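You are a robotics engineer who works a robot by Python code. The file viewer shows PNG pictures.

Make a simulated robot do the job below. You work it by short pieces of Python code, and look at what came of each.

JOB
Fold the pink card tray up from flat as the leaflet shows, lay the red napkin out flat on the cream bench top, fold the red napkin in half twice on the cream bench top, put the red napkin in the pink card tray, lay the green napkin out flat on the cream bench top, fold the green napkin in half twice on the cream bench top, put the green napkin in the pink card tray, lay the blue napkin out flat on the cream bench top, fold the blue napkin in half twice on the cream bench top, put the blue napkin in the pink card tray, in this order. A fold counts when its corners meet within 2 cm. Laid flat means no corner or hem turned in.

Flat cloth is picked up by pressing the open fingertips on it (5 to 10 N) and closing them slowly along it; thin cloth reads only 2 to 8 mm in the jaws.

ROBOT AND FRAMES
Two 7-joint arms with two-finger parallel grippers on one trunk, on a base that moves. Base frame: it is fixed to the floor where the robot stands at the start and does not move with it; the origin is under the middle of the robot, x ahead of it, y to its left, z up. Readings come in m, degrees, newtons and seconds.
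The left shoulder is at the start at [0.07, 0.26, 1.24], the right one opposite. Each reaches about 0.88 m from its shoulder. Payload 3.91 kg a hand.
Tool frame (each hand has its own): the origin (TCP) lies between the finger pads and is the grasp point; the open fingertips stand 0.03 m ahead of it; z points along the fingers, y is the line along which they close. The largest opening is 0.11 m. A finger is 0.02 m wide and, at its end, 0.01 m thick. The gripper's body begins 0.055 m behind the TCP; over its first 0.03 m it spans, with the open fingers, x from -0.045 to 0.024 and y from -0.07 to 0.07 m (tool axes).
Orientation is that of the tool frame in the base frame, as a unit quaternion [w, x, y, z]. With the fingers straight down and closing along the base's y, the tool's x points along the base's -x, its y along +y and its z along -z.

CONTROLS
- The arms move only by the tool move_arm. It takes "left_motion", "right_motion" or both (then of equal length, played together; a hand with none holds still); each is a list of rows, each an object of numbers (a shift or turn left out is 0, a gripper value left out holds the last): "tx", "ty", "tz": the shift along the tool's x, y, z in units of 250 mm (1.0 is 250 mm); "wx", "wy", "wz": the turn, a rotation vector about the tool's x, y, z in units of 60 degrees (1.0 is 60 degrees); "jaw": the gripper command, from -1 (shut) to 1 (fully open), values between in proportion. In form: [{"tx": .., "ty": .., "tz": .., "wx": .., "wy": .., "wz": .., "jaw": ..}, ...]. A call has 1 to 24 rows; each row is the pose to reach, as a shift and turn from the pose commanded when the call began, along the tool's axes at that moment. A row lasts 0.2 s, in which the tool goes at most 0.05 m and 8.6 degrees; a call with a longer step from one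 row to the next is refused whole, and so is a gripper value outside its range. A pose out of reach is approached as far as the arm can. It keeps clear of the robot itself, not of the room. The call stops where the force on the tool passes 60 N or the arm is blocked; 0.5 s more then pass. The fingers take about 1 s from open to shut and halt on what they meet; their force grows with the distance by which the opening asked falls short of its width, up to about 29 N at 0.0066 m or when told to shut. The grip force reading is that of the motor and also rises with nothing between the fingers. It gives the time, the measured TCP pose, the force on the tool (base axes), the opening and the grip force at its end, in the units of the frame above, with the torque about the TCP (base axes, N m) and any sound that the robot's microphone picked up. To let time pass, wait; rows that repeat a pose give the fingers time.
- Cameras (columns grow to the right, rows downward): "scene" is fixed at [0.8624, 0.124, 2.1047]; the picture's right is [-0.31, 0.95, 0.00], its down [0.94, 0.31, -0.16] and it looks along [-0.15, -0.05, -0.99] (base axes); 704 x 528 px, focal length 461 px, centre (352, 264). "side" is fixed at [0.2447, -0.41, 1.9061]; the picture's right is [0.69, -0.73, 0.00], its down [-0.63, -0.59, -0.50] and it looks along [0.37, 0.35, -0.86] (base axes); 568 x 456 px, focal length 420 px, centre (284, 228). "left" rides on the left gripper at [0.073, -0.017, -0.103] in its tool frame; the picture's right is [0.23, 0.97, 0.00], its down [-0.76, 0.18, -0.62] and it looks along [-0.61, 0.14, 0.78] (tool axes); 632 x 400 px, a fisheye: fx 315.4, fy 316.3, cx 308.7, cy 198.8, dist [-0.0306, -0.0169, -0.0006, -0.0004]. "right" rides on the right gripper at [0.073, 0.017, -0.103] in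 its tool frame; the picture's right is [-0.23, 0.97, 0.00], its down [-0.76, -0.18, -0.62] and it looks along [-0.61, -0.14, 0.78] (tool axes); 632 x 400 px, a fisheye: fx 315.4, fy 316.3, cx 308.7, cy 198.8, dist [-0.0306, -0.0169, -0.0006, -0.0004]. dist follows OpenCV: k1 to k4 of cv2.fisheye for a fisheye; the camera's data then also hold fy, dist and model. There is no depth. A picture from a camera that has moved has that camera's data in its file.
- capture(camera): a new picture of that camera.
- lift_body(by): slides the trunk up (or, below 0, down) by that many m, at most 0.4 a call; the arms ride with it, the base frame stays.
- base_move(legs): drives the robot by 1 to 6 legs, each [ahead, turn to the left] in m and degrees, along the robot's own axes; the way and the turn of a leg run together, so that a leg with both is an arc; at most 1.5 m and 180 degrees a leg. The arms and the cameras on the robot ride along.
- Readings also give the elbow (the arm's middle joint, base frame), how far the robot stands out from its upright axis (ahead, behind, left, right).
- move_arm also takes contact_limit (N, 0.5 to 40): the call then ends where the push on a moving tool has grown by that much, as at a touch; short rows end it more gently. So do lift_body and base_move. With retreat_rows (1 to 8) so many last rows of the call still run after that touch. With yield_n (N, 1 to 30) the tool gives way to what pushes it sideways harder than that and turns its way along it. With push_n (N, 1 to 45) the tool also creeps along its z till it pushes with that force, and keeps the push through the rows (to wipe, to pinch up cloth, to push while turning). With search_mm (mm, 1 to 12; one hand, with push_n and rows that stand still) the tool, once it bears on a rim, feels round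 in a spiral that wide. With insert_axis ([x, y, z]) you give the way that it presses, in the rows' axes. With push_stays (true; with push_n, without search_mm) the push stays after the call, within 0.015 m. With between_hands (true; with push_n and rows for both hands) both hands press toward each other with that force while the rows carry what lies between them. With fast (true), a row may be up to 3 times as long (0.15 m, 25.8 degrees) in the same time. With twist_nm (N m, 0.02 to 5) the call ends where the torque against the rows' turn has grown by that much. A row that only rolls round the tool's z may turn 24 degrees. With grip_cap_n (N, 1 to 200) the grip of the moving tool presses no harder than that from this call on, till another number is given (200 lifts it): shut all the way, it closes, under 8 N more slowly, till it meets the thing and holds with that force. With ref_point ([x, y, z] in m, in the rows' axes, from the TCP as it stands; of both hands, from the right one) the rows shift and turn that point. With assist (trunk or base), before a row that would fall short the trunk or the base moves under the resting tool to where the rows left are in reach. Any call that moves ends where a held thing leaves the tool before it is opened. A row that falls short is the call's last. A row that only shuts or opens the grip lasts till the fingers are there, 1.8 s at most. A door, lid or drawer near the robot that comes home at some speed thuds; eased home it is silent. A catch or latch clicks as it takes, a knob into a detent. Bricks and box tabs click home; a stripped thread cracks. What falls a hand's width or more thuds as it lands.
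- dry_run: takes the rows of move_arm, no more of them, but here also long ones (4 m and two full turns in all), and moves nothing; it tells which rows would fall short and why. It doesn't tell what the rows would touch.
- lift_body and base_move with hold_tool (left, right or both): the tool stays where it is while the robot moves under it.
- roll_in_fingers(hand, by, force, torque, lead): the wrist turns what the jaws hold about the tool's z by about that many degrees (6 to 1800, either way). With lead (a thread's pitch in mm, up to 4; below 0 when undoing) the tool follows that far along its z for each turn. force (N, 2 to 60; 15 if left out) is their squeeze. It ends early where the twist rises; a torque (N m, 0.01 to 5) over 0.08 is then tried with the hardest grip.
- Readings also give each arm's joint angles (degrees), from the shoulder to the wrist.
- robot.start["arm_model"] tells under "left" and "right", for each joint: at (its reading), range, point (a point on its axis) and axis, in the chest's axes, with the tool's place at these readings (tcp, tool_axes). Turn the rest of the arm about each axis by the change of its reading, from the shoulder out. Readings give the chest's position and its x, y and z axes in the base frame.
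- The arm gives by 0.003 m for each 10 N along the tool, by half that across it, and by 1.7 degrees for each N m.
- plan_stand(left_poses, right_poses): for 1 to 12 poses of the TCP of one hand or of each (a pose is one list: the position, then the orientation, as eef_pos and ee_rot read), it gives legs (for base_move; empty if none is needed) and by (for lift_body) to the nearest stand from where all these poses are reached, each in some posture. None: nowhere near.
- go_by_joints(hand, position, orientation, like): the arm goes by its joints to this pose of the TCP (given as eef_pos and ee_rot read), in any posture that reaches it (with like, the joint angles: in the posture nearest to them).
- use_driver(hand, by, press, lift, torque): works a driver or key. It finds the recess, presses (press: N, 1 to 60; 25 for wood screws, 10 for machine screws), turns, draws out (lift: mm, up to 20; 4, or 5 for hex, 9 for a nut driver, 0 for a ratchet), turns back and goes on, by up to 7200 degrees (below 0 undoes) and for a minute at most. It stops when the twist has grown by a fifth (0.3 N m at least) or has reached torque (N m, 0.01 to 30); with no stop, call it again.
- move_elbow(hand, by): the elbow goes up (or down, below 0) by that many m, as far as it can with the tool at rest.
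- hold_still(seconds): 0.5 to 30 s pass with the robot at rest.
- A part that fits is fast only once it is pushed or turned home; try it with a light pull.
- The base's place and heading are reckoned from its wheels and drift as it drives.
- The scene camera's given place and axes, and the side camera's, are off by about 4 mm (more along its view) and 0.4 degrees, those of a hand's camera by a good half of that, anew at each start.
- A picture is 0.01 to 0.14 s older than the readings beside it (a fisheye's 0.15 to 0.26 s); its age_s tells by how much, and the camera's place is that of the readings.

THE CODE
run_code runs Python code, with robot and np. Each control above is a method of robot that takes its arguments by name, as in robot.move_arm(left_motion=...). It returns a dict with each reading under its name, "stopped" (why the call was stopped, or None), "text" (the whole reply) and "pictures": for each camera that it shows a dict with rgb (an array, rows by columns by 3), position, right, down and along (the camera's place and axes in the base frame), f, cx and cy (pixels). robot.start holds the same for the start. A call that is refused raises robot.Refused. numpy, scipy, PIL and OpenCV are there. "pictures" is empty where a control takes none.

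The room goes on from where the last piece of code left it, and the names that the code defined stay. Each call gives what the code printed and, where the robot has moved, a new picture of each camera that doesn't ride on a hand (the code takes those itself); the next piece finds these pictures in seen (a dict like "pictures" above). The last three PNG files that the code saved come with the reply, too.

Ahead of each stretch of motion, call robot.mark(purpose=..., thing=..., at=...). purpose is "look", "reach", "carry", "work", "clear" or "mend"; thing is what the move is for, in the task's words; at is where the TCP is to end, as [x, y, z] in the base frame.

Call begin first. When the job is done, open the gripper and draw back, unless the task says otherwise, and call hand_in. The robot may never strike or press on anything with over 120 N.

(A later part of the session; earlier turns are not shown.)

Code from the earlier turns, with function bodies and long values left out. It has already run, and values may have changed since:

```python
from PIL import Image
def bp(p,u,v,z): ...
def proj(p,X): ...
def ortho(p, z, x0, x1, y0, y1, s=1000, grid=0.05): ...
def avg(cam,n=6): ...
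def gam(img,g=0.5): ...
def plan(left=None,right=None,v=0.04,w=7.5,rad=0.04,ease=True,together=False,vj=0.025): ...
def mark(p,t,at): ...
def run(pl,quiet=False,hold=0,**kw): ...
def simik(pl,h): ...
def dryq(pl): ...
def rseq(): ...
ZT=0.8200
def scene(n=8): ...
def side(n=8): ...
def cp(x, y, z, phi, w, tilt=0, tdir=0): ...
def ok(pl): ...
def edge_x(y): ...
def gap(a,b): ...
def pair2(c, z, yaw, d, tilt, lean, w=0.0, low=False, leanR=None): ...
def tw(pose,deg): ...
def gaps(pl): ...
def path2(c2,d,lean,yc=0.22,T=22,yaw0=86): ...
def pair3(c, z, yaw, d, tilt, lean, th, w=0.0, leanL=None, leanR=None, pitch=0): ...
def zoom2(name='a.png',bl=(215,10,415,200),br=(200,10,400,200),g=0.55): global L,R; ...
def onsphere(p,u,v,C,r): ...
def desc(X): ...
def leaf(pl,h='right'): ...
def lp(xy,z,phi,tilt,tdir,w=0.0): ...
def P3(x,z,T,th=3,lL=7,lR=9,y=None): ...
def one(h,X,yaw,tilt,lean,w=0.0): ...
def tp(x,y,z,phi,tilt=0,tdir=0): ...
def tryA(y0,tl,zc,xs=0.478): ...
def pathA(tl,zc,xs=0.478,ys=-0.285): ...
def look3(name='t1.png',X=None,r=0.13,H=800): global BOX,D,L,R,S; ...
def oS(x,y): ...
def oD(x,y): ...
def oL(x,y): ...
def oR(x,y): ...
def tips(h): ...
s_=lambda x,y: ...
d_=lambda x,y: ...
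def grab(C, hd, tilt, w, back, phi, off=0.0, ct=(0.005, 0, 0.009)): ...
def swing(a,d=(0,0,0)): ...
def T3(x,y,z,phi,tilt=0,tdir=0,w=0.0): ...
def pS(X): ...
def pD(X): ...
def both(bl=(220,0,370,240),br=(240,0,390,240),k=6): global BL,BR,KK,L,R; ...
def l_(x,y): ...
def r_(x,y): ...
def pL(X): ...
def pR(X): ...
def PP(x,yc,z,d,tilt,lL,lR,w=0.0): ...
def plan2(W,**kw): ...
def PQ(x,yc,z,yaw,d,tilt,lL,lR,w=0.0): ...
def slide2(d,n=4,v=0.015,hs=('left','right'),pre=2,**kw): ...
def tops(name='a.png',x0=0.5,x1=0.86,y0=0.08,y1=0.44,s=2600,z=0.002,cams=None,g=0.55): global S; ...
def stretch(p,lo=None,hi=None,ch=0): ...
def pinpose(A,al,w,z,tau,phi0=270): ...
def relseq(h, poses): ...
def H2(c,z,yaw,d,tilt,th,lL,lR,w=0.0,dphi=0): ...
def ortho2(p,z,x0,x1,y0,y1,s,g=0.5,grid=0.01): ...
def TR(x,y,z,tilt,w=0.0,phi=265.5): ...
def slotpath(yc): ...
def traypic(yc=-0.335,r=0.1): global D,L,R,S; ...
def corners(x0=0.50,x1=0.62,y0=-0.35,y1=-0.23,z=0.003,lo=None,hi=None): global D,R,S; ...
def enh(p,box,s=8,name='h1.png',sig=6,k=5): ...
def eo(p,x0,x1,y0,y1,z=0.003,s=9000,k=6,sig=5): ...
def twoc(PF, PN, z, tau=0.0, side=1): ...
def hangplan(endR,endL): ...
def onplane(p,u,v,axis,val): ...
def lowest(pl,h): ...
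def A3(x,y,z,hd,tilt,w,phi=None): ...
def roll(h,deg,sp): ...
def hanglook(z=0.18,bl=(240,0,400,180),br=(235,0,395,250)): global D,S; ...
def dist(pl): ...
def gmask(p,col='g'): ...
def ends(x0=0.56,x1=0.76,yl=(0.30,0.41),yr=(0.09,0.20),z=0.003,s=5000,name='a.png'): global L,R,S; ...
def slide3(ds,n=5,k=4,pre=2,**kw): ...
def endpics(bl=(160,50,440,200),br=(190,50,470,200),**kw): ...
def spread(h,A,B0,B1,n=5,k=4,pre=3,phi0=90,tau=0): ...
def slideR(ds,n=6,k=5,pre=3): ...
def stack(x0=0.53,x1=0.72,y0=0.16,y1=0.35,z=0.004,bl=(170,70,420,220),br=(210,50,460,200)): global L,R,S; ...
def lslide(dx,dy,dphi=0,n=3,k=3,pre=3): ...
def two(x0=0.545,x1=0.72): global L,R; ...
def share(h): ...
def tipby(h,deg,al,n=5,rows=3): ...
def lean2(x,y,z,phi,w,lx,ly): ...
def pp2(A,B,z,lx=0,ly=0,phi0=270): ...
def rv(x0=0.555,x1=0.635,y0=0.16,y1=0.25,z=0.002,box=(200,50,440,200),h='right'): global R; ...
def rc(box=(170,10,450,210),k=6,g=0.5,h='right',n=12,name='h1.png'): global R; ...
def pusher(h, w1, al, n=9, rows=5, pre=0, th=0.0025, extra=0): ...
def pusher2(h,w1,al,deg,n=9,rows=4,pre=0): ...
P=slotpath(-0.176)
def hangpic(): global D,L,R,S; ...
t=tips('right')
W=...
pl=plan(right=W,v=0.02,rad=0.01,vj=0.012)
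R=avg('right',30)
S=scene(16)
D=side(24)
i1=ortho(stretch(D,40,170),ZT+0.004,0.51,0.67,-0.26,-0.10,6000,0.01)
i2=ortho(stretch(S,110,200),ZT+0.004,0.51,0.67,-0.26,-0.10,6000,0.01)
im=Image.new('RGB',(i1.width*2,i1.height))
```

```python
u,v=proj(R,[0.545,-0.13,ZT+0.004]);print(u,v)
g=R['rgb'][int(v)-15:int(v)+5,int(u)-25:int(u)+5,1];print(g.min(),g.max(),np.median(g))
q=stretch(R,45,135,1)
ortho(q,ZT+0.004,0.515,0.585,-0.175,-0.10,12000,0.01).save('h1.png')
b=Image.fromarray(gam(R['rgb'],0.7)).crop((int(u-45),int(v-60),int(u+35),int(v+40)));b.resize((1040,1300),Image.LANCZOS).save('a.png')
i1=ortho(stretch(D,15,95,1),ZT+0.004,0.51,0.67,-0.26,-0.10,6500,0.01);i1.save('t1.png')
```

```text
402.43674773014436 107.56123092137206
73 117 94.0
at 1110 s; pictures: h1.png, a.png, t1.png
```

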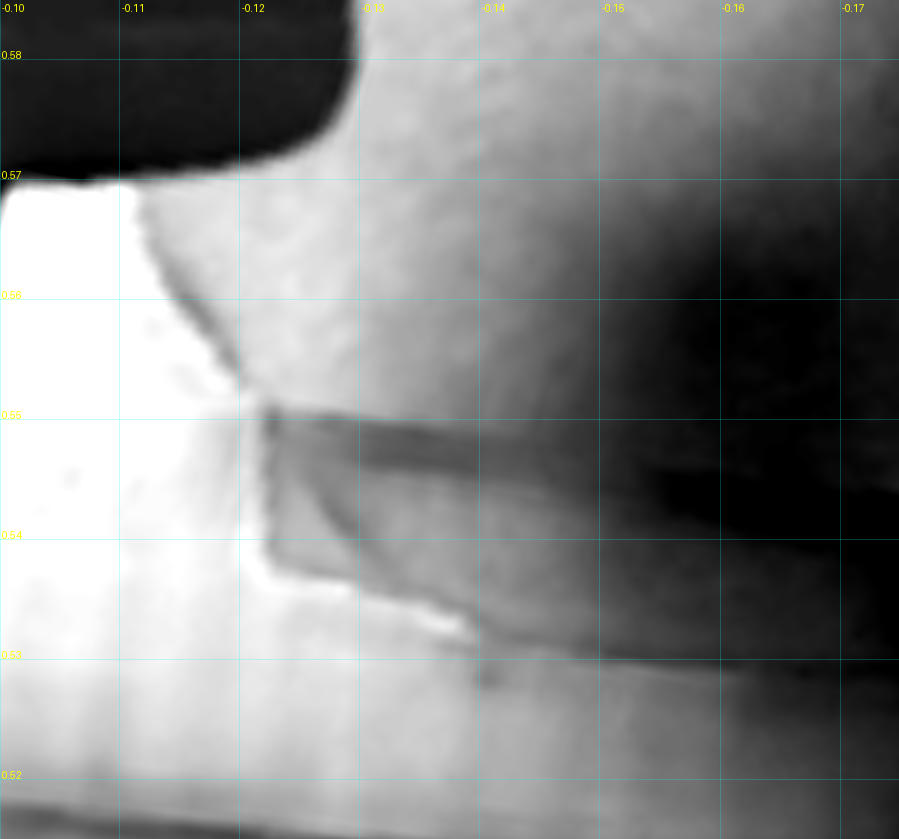

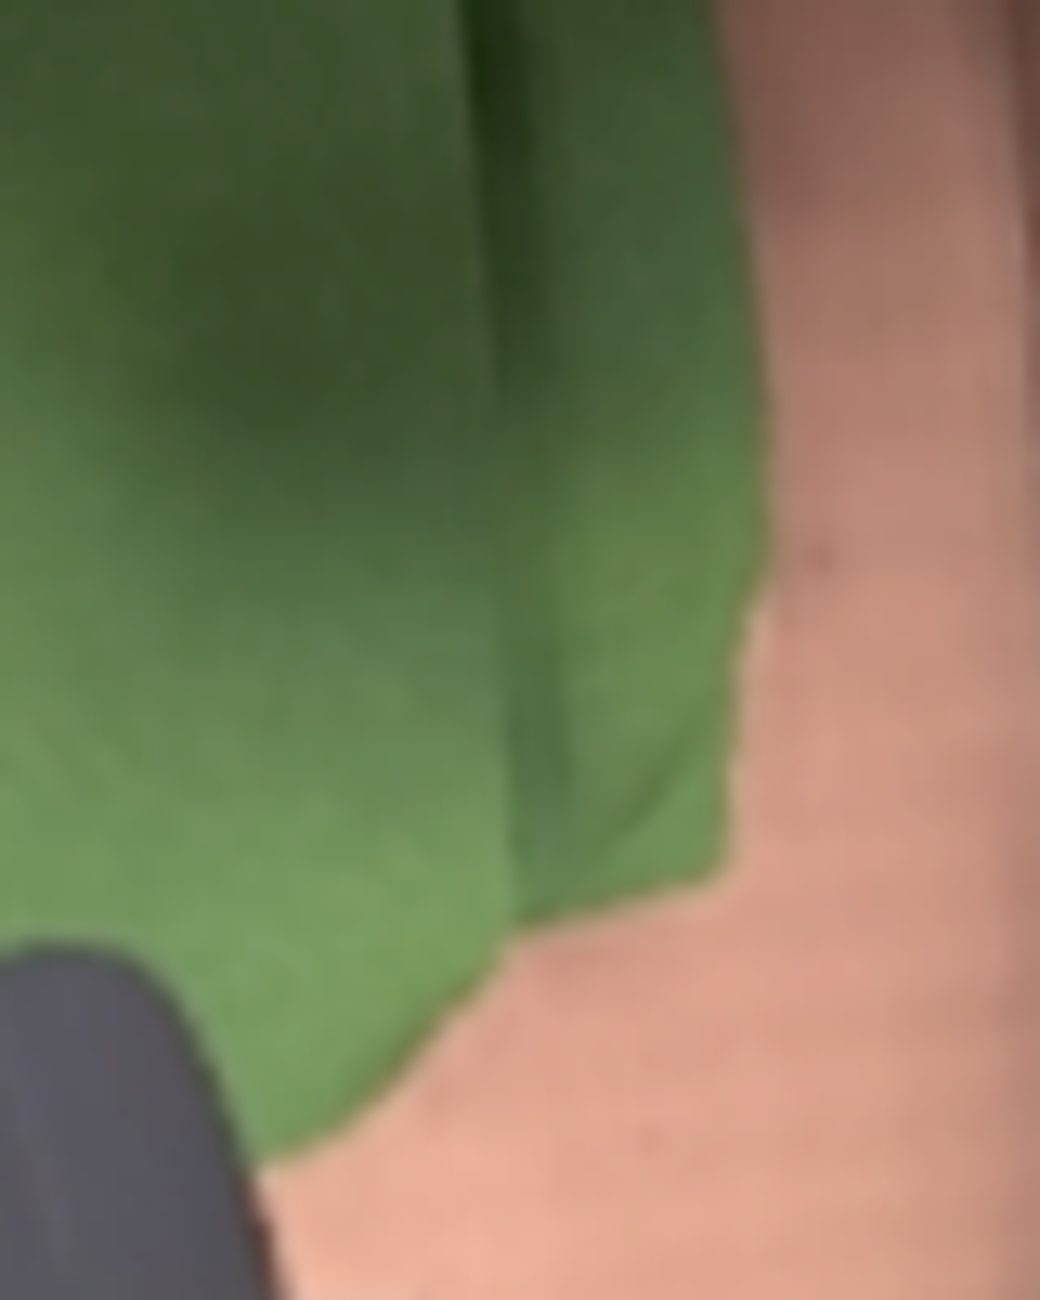

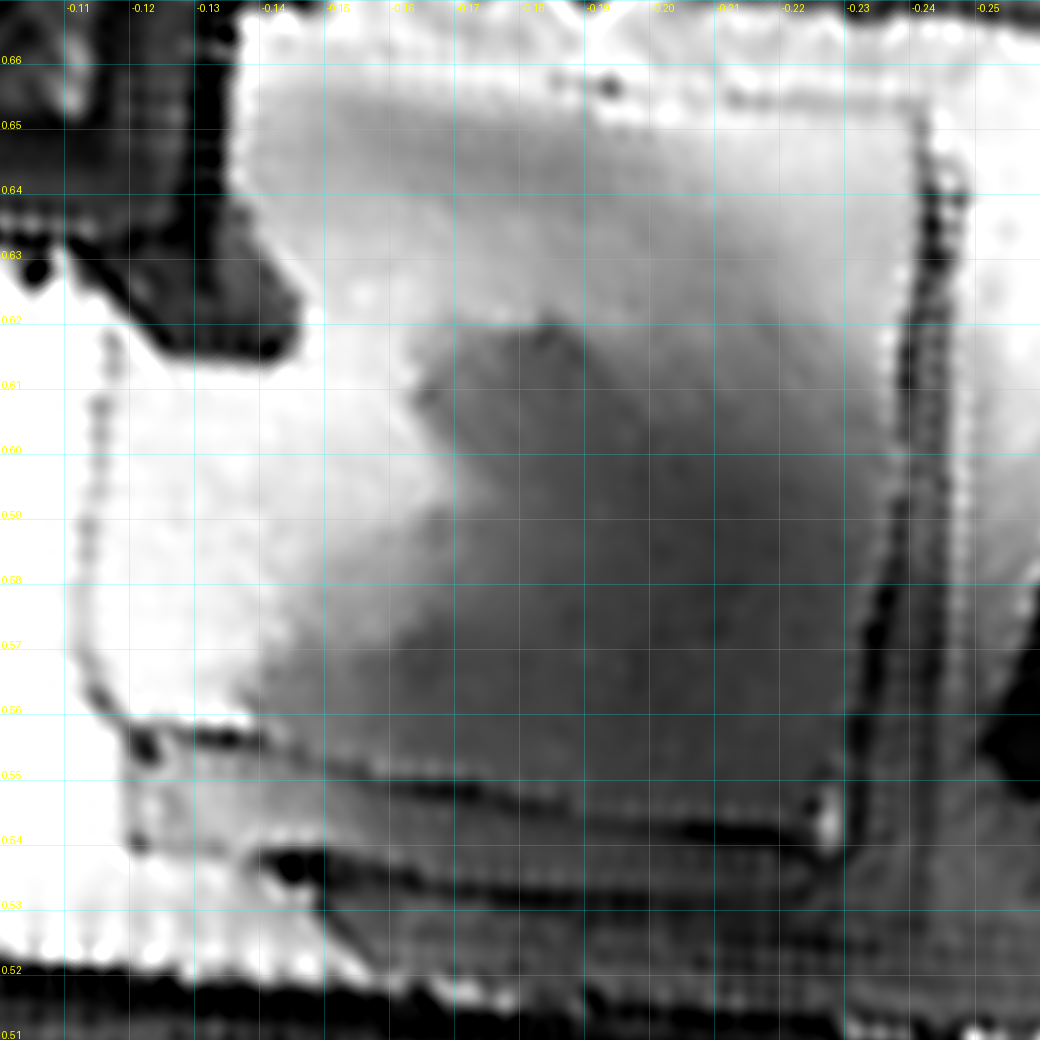

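```python
mark('mend','green napkin',[0.585,-0.236,0.885])
pl=plan(right=[cp(0.595,-0.225,0.06,268,0.045),cp(0.588,-0.236,0.04,268,0.045)],v=0.03,rad=0.015)
if ok(pl): run(pl)
def gcorn(x0=0.51,x1=0.68,y0=-0.27,y1=-0.10,z=0.004,box=(150,0,520,230)):
    global R,S,D
    R=avg('right',16);D=side(12)
    ims=[ortho2(p,z,x0,x1,y0,y1,960/(y1-y0),g,0.01) for p,g in ((D,0.42),(R,0.5))]
    im=Image.new('RGB',(sum(i.width for i in ims),ims[0].height))
    for k,i in enumerate(ims): im.paste(i,(k*ims[0].width,0))
    im.save('a.png')
    b=Image.fromarray(gam(R['rgb'],0.5)).crop(box);k=min(1900//b.width,1300//b.height);b.resize((b.width*k,b.height*k),Image.LANCZOS).save('h1.png')
    print('cam',R['position'])
gcorn()
```

```text
t 1111.2 stopped None {}
left [0.7497 0.3806 0.9506] z [-0.003 -0.003 -1.   ] phi 30.1 F [0.4, -0.1, -0.5] w 0.0501 g 0.0 
    q [86.9, 17.1, -119.5, 90.1, -59.5, -2.8, -0.4] el [0.6315, 0.5429, 1.3365]
right [ 0.587  -0.2366  0.889 ] z [ 0.001 -0.001 -1.   ] phi -91.8 F [0.5, -0.2, 0.2] w 0.0448 g 0.0 
    q [56.4, 72.4, -114.6, 129.1, -45.1, -41.0, 57.2] el [0.6016, -0.4475, 1.2842]
cam [ 0.5668 -0.308   0.9929]
at 1111 s; pictures: scene, side, a.png, h1.png
```

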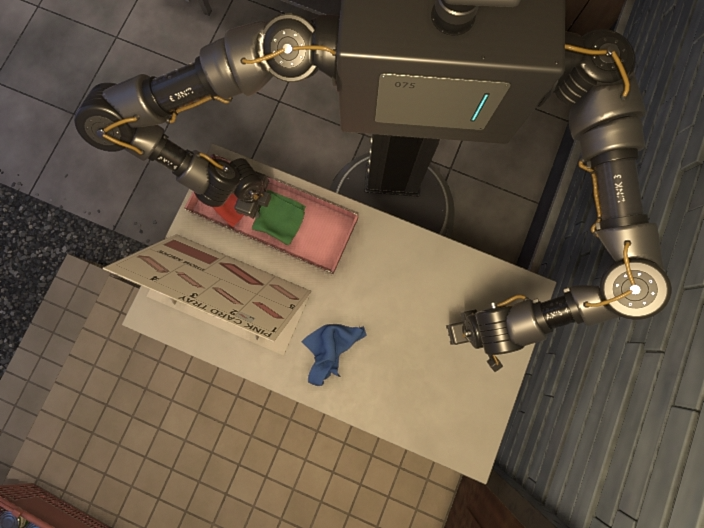

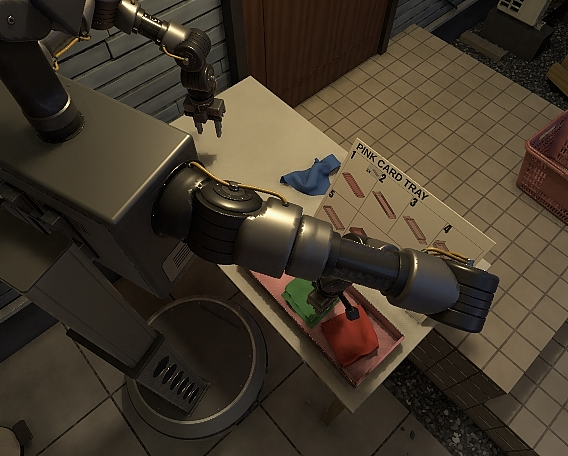

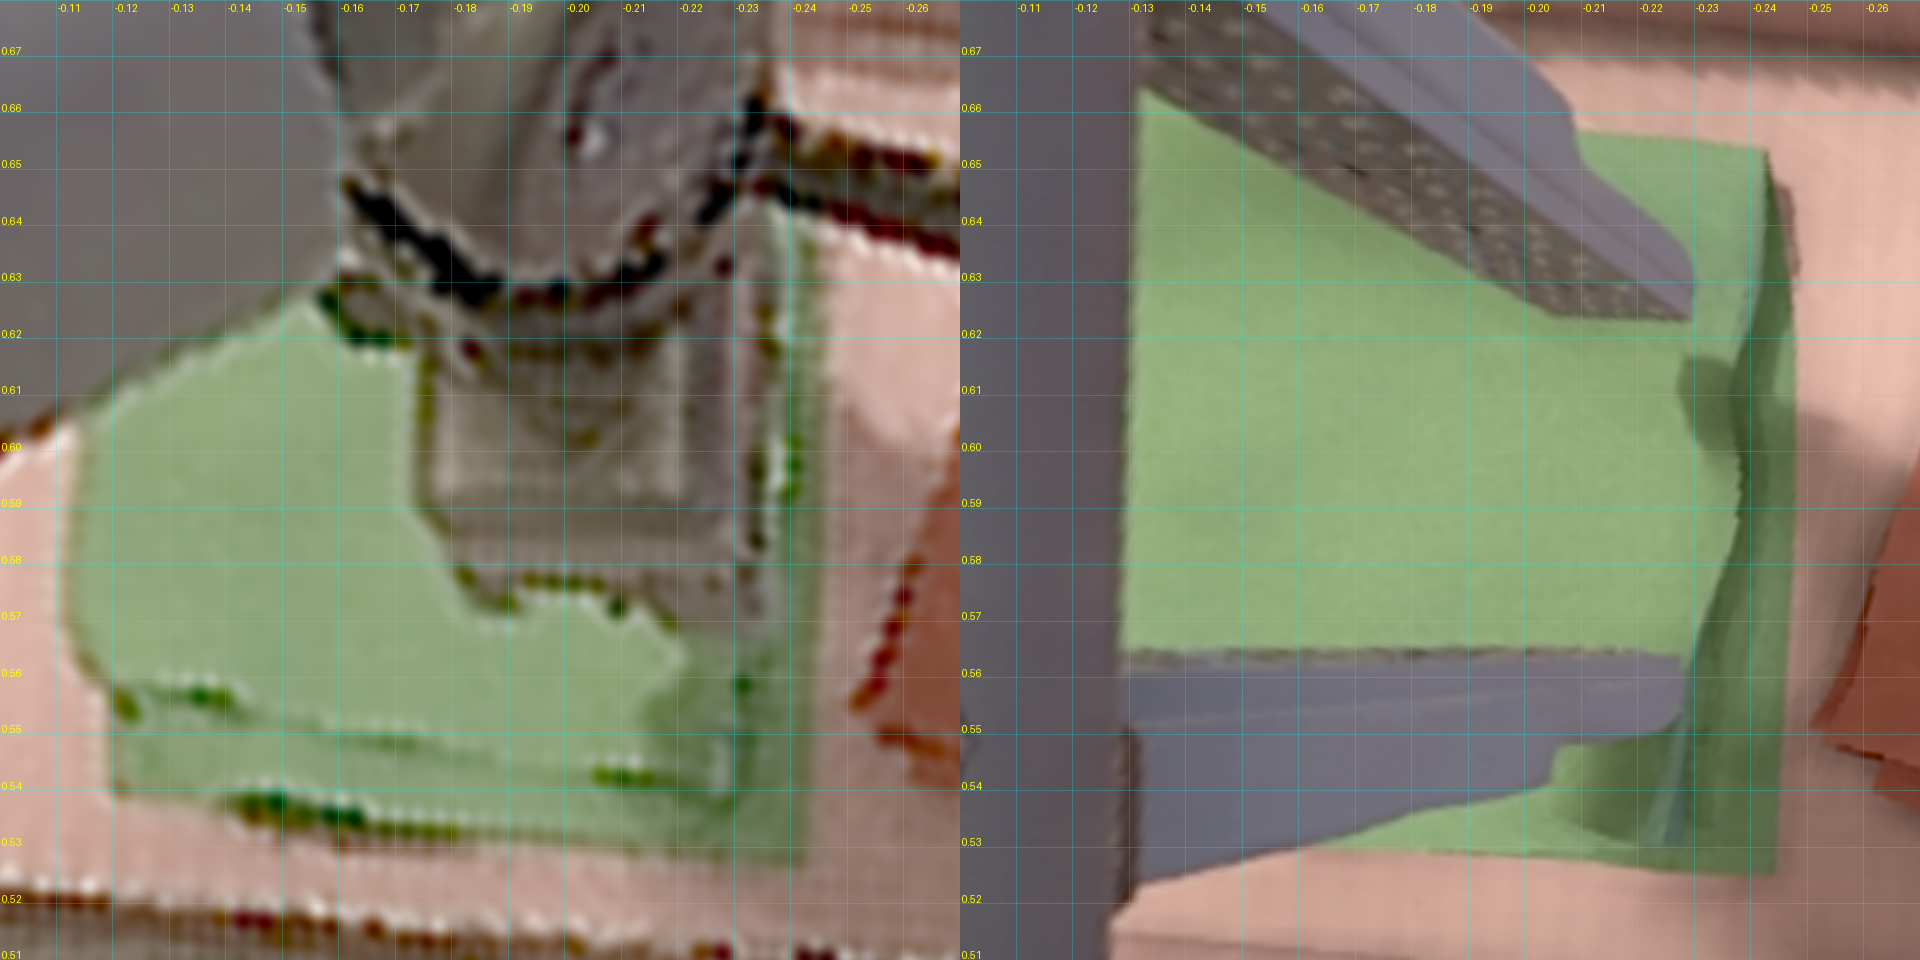

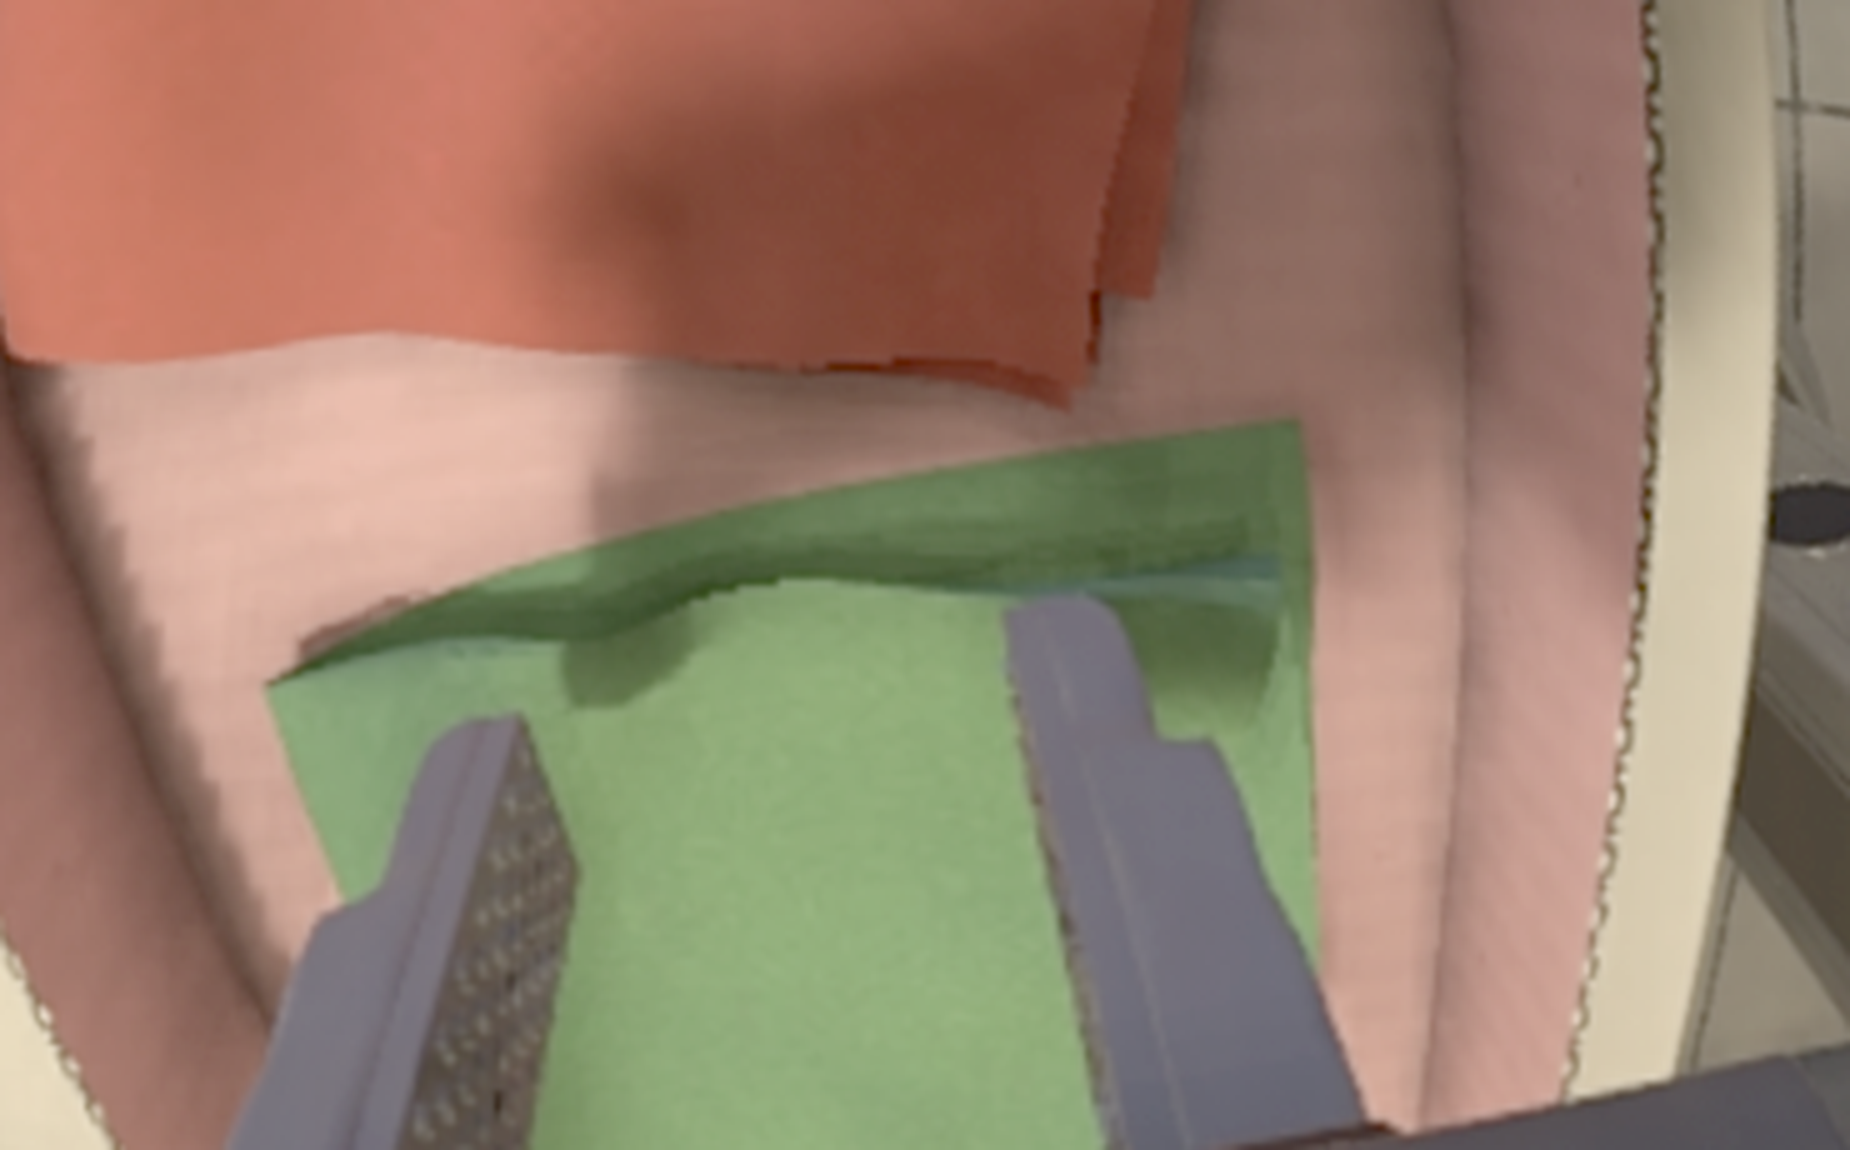

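```python
W=[cp(0.60,-0.20,0.075,310,0.055),cp(0.60,-0.13,0.075,390,0.065,8,270),cp(0.575,-0.09,0.05,440,0.07,20,265),cp(0.565,-0.088,0.025,445,0.07,26,265)]
pl=plan(right=W,v=0.035,w=8.2,rad=0.02)
print(len(pl['right']),leaf(pl))
for i in range(0,len(pl['right']),20):
    pass
print(dryq({'right':pl['right'][:18]}))
print(simik(pl,'right'))
```

```text
24 0.177
every row is in reach
(array([-0.44, -0.44, -0.44, -0.43, -0.42, -0.42, -0.4 , -0.39, -0.38, -0.36, -0.35, -0.33, -0.31, -0.3 , -0.28, -0.26, -0.24, -0.22, -0.19, -0.17,
       -0.15, -0.13, -0.1 , -0.09]), array([  67.,    9., -130.,  120.,  -84.,  -23.,  -40.]))
at 1111 s; pictures: scene, side
```

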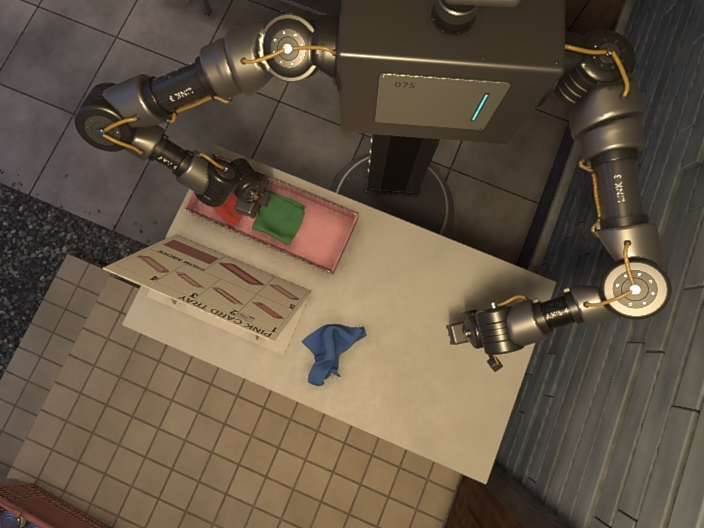

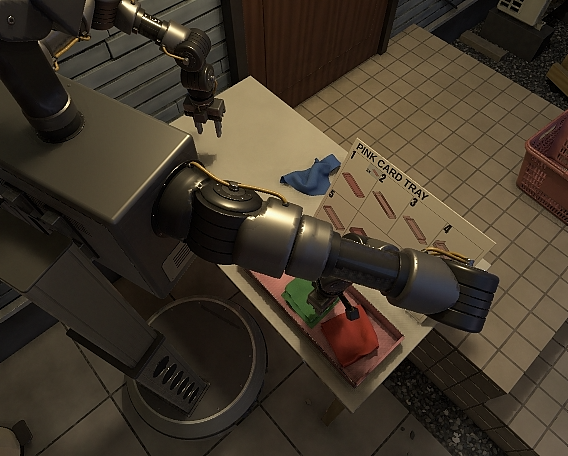

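```python
W=[cp(0.60,-0.20,0.075,310,0.055),cp(0.60,-0.13,0.075,390,0.06,8,270),cp(0.585,-0.09,0.055,436,0.06,20,265),cp(0.578,-0.084,0.03,441,0.06,26,262)]
pl=plan(right=W,v=0.035,w=8.0,rad=0.02)
mark('look','green napkin',W[-1][0])
if len(pl['right'])<=24 and ok(pl): run(pl)
else: print(len(pl['right']))
R=avg('right',20);u,v=proj(R,[0.55,-0.125,ZT+0.006]);print(u,v,R['position'])
b=Image.fromarray(gam(R['rgb'],0.5)).crop((int(u-70),int(v-70),int(u+90),int(v+40)));b.resize((1600,1100),Image.LANCZOS).save('h1.png')
Image.fromarray(gam(R['rgb'],0.5)).crop((150,0,520,260)).resize((1480,1040),Image.LANCZOS).save('a.png')
```

```text
t 1116.4 stopped None {}
left [0.7498 0.3806 0.9506] z [-0.003 -0.003 -1.   ] phi 30.1 F [-0.2, 0.4, -0.2] w 0.0501 g 0.1 
    q [87.2, 17.1, -119.4, 90.4, -59.7, -2.6, -0.2] el [0.6322, 0.548, 1.3372]
right [ 0.5787 -0.072   0.8795] z [-0.059 -0.434 -0.899] phi 80.6 F [0.0, 0.5, -0.2] w 0.06 g 0.0 
    q [71.9, 7.6, -134.6, 120.4, -76.7, -19.9, -38.8] el [0.7608, -0.0746, 1.2338]
287.8090113234312 155.1293780847805 [0.6118 0.0347 0.9429]
at 1116 s; pictures: scene, side, h1.png, a.png
```

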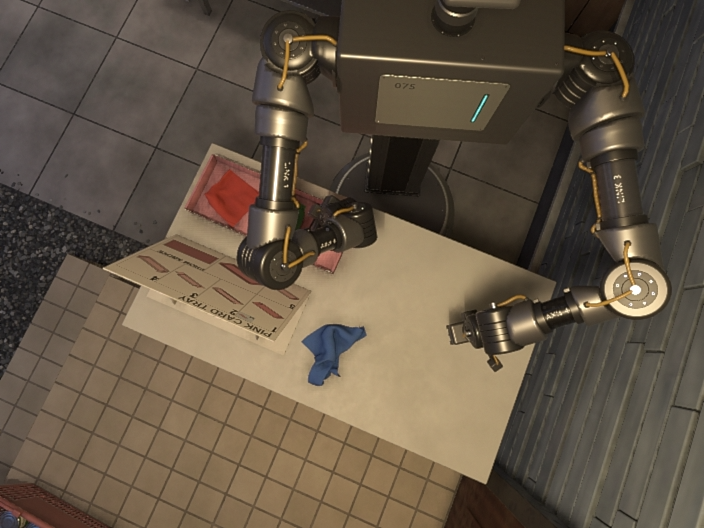

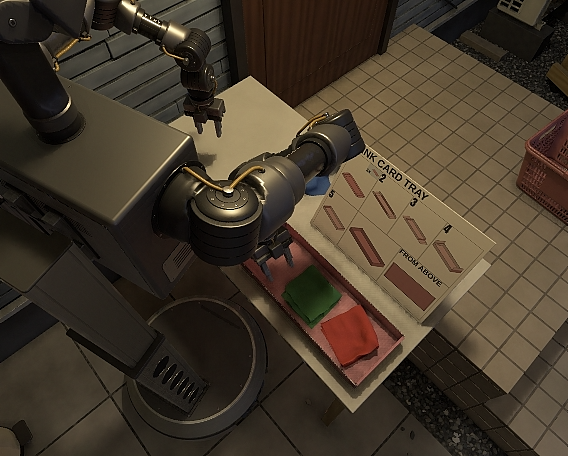

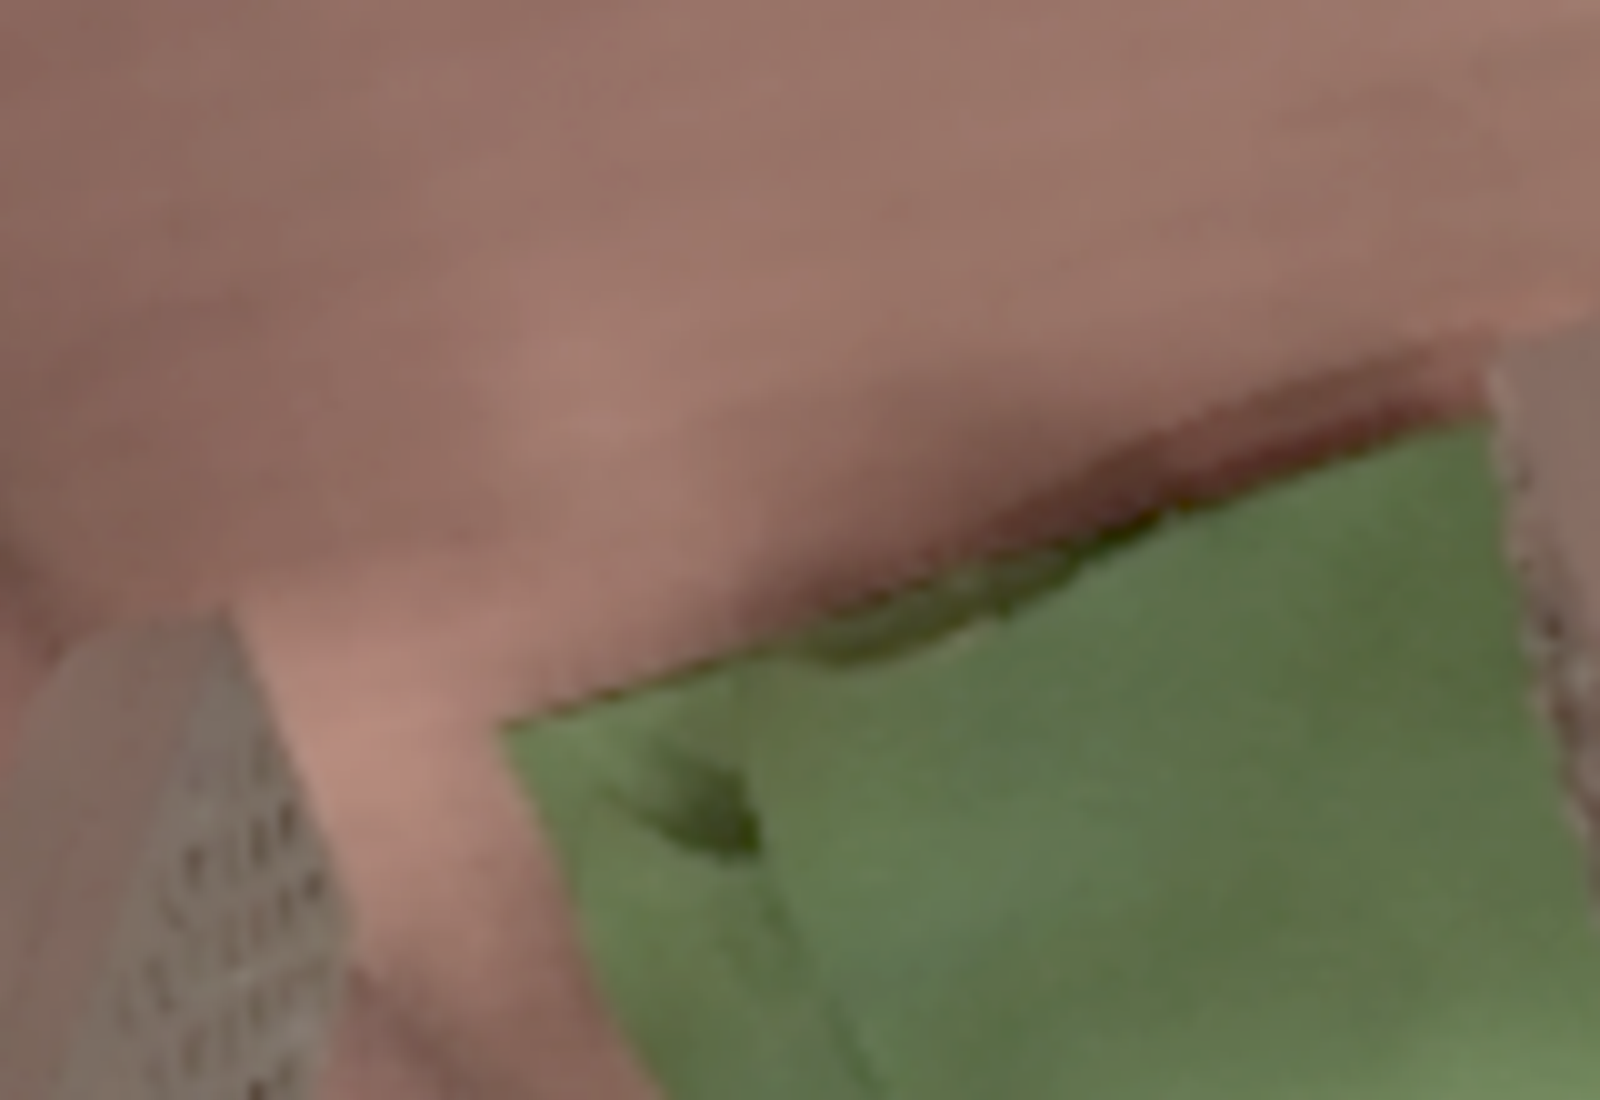

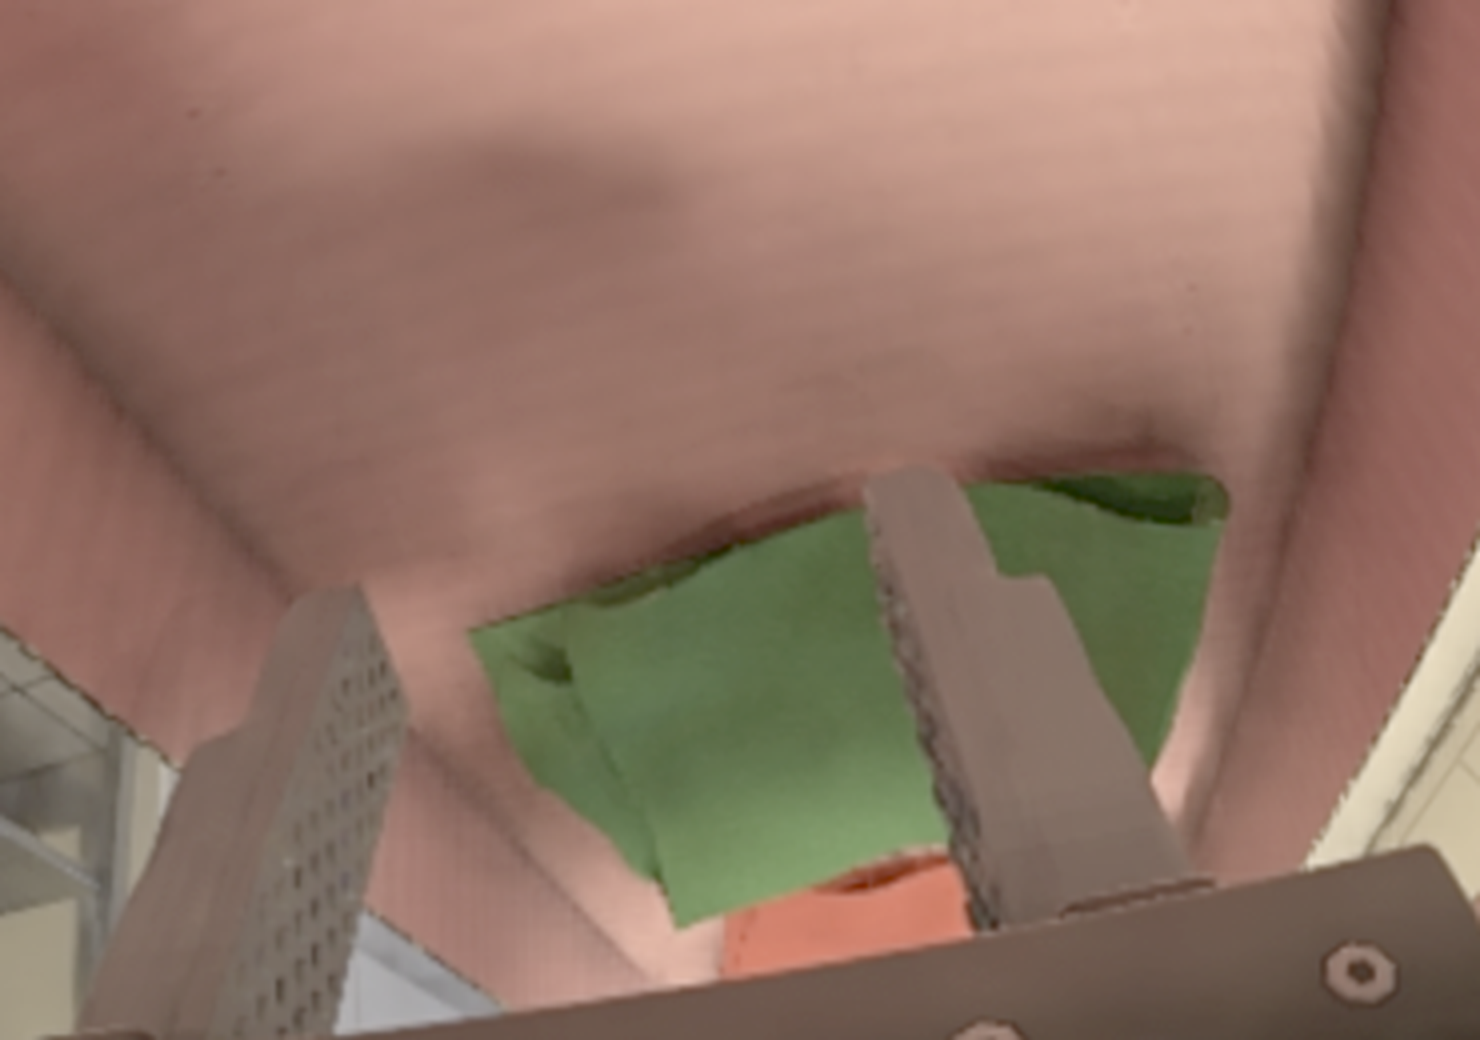

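```python
R=avg('right',40)
x0,y0=int(u-70),int(v-70)
for nm,(a,b),z in (('ply4',(503,728),0.002),('ply1',(745,660),0.003),('ply2',(590,772),0.003),('ply1 apex',(850,672),0.014),('ply2 apex',(755,855),0.014)):
    print(nm,np.round(bp(R,x0+a/10-0.5,y0+b/10-0.5,ZT+z),4))
from scipy.ndimage import gaussian_filter
g=R['rgb'].astype(float)[int(v-30):int(v+30),int(u-30):int(u+60)]
l=np.log(g[...,1]+5);d=l-gaussian_filter(l,5)
o=np.clip(128+4*255*d,0,255).astype(np.uint8)
Image.fromarray(o).resize((1800,1200),Image.BICUBIC).save('h1.png')
Image.fromarray(gam(R['rgb'],0.42)).crop((int(u-30),int(v-30),int(u+60),int(v+30))).resize((1800,1200),Image.BICUBIC).save('a.png')
Image.fromarray(gam(R['rgb'],0.42)).crop((385,100,470,150)).resize((1700,1000),Image.BICUBIC).save('t1.png')
```

```text
ply4 [ 0.5345 -0.1254  0.822 ]
ply1 [ 0.5524 -0.1253  0.823 ]
ply2 [ 0.5378 -0.132   0.823 ]
ply1 apex [ 0.5629 -0.115   0.834 ]
ply2 apex [ 0.5495 -0.1313  0.834 ]
at 1116 s; pictures: h1.png, a.png, t1.png
```

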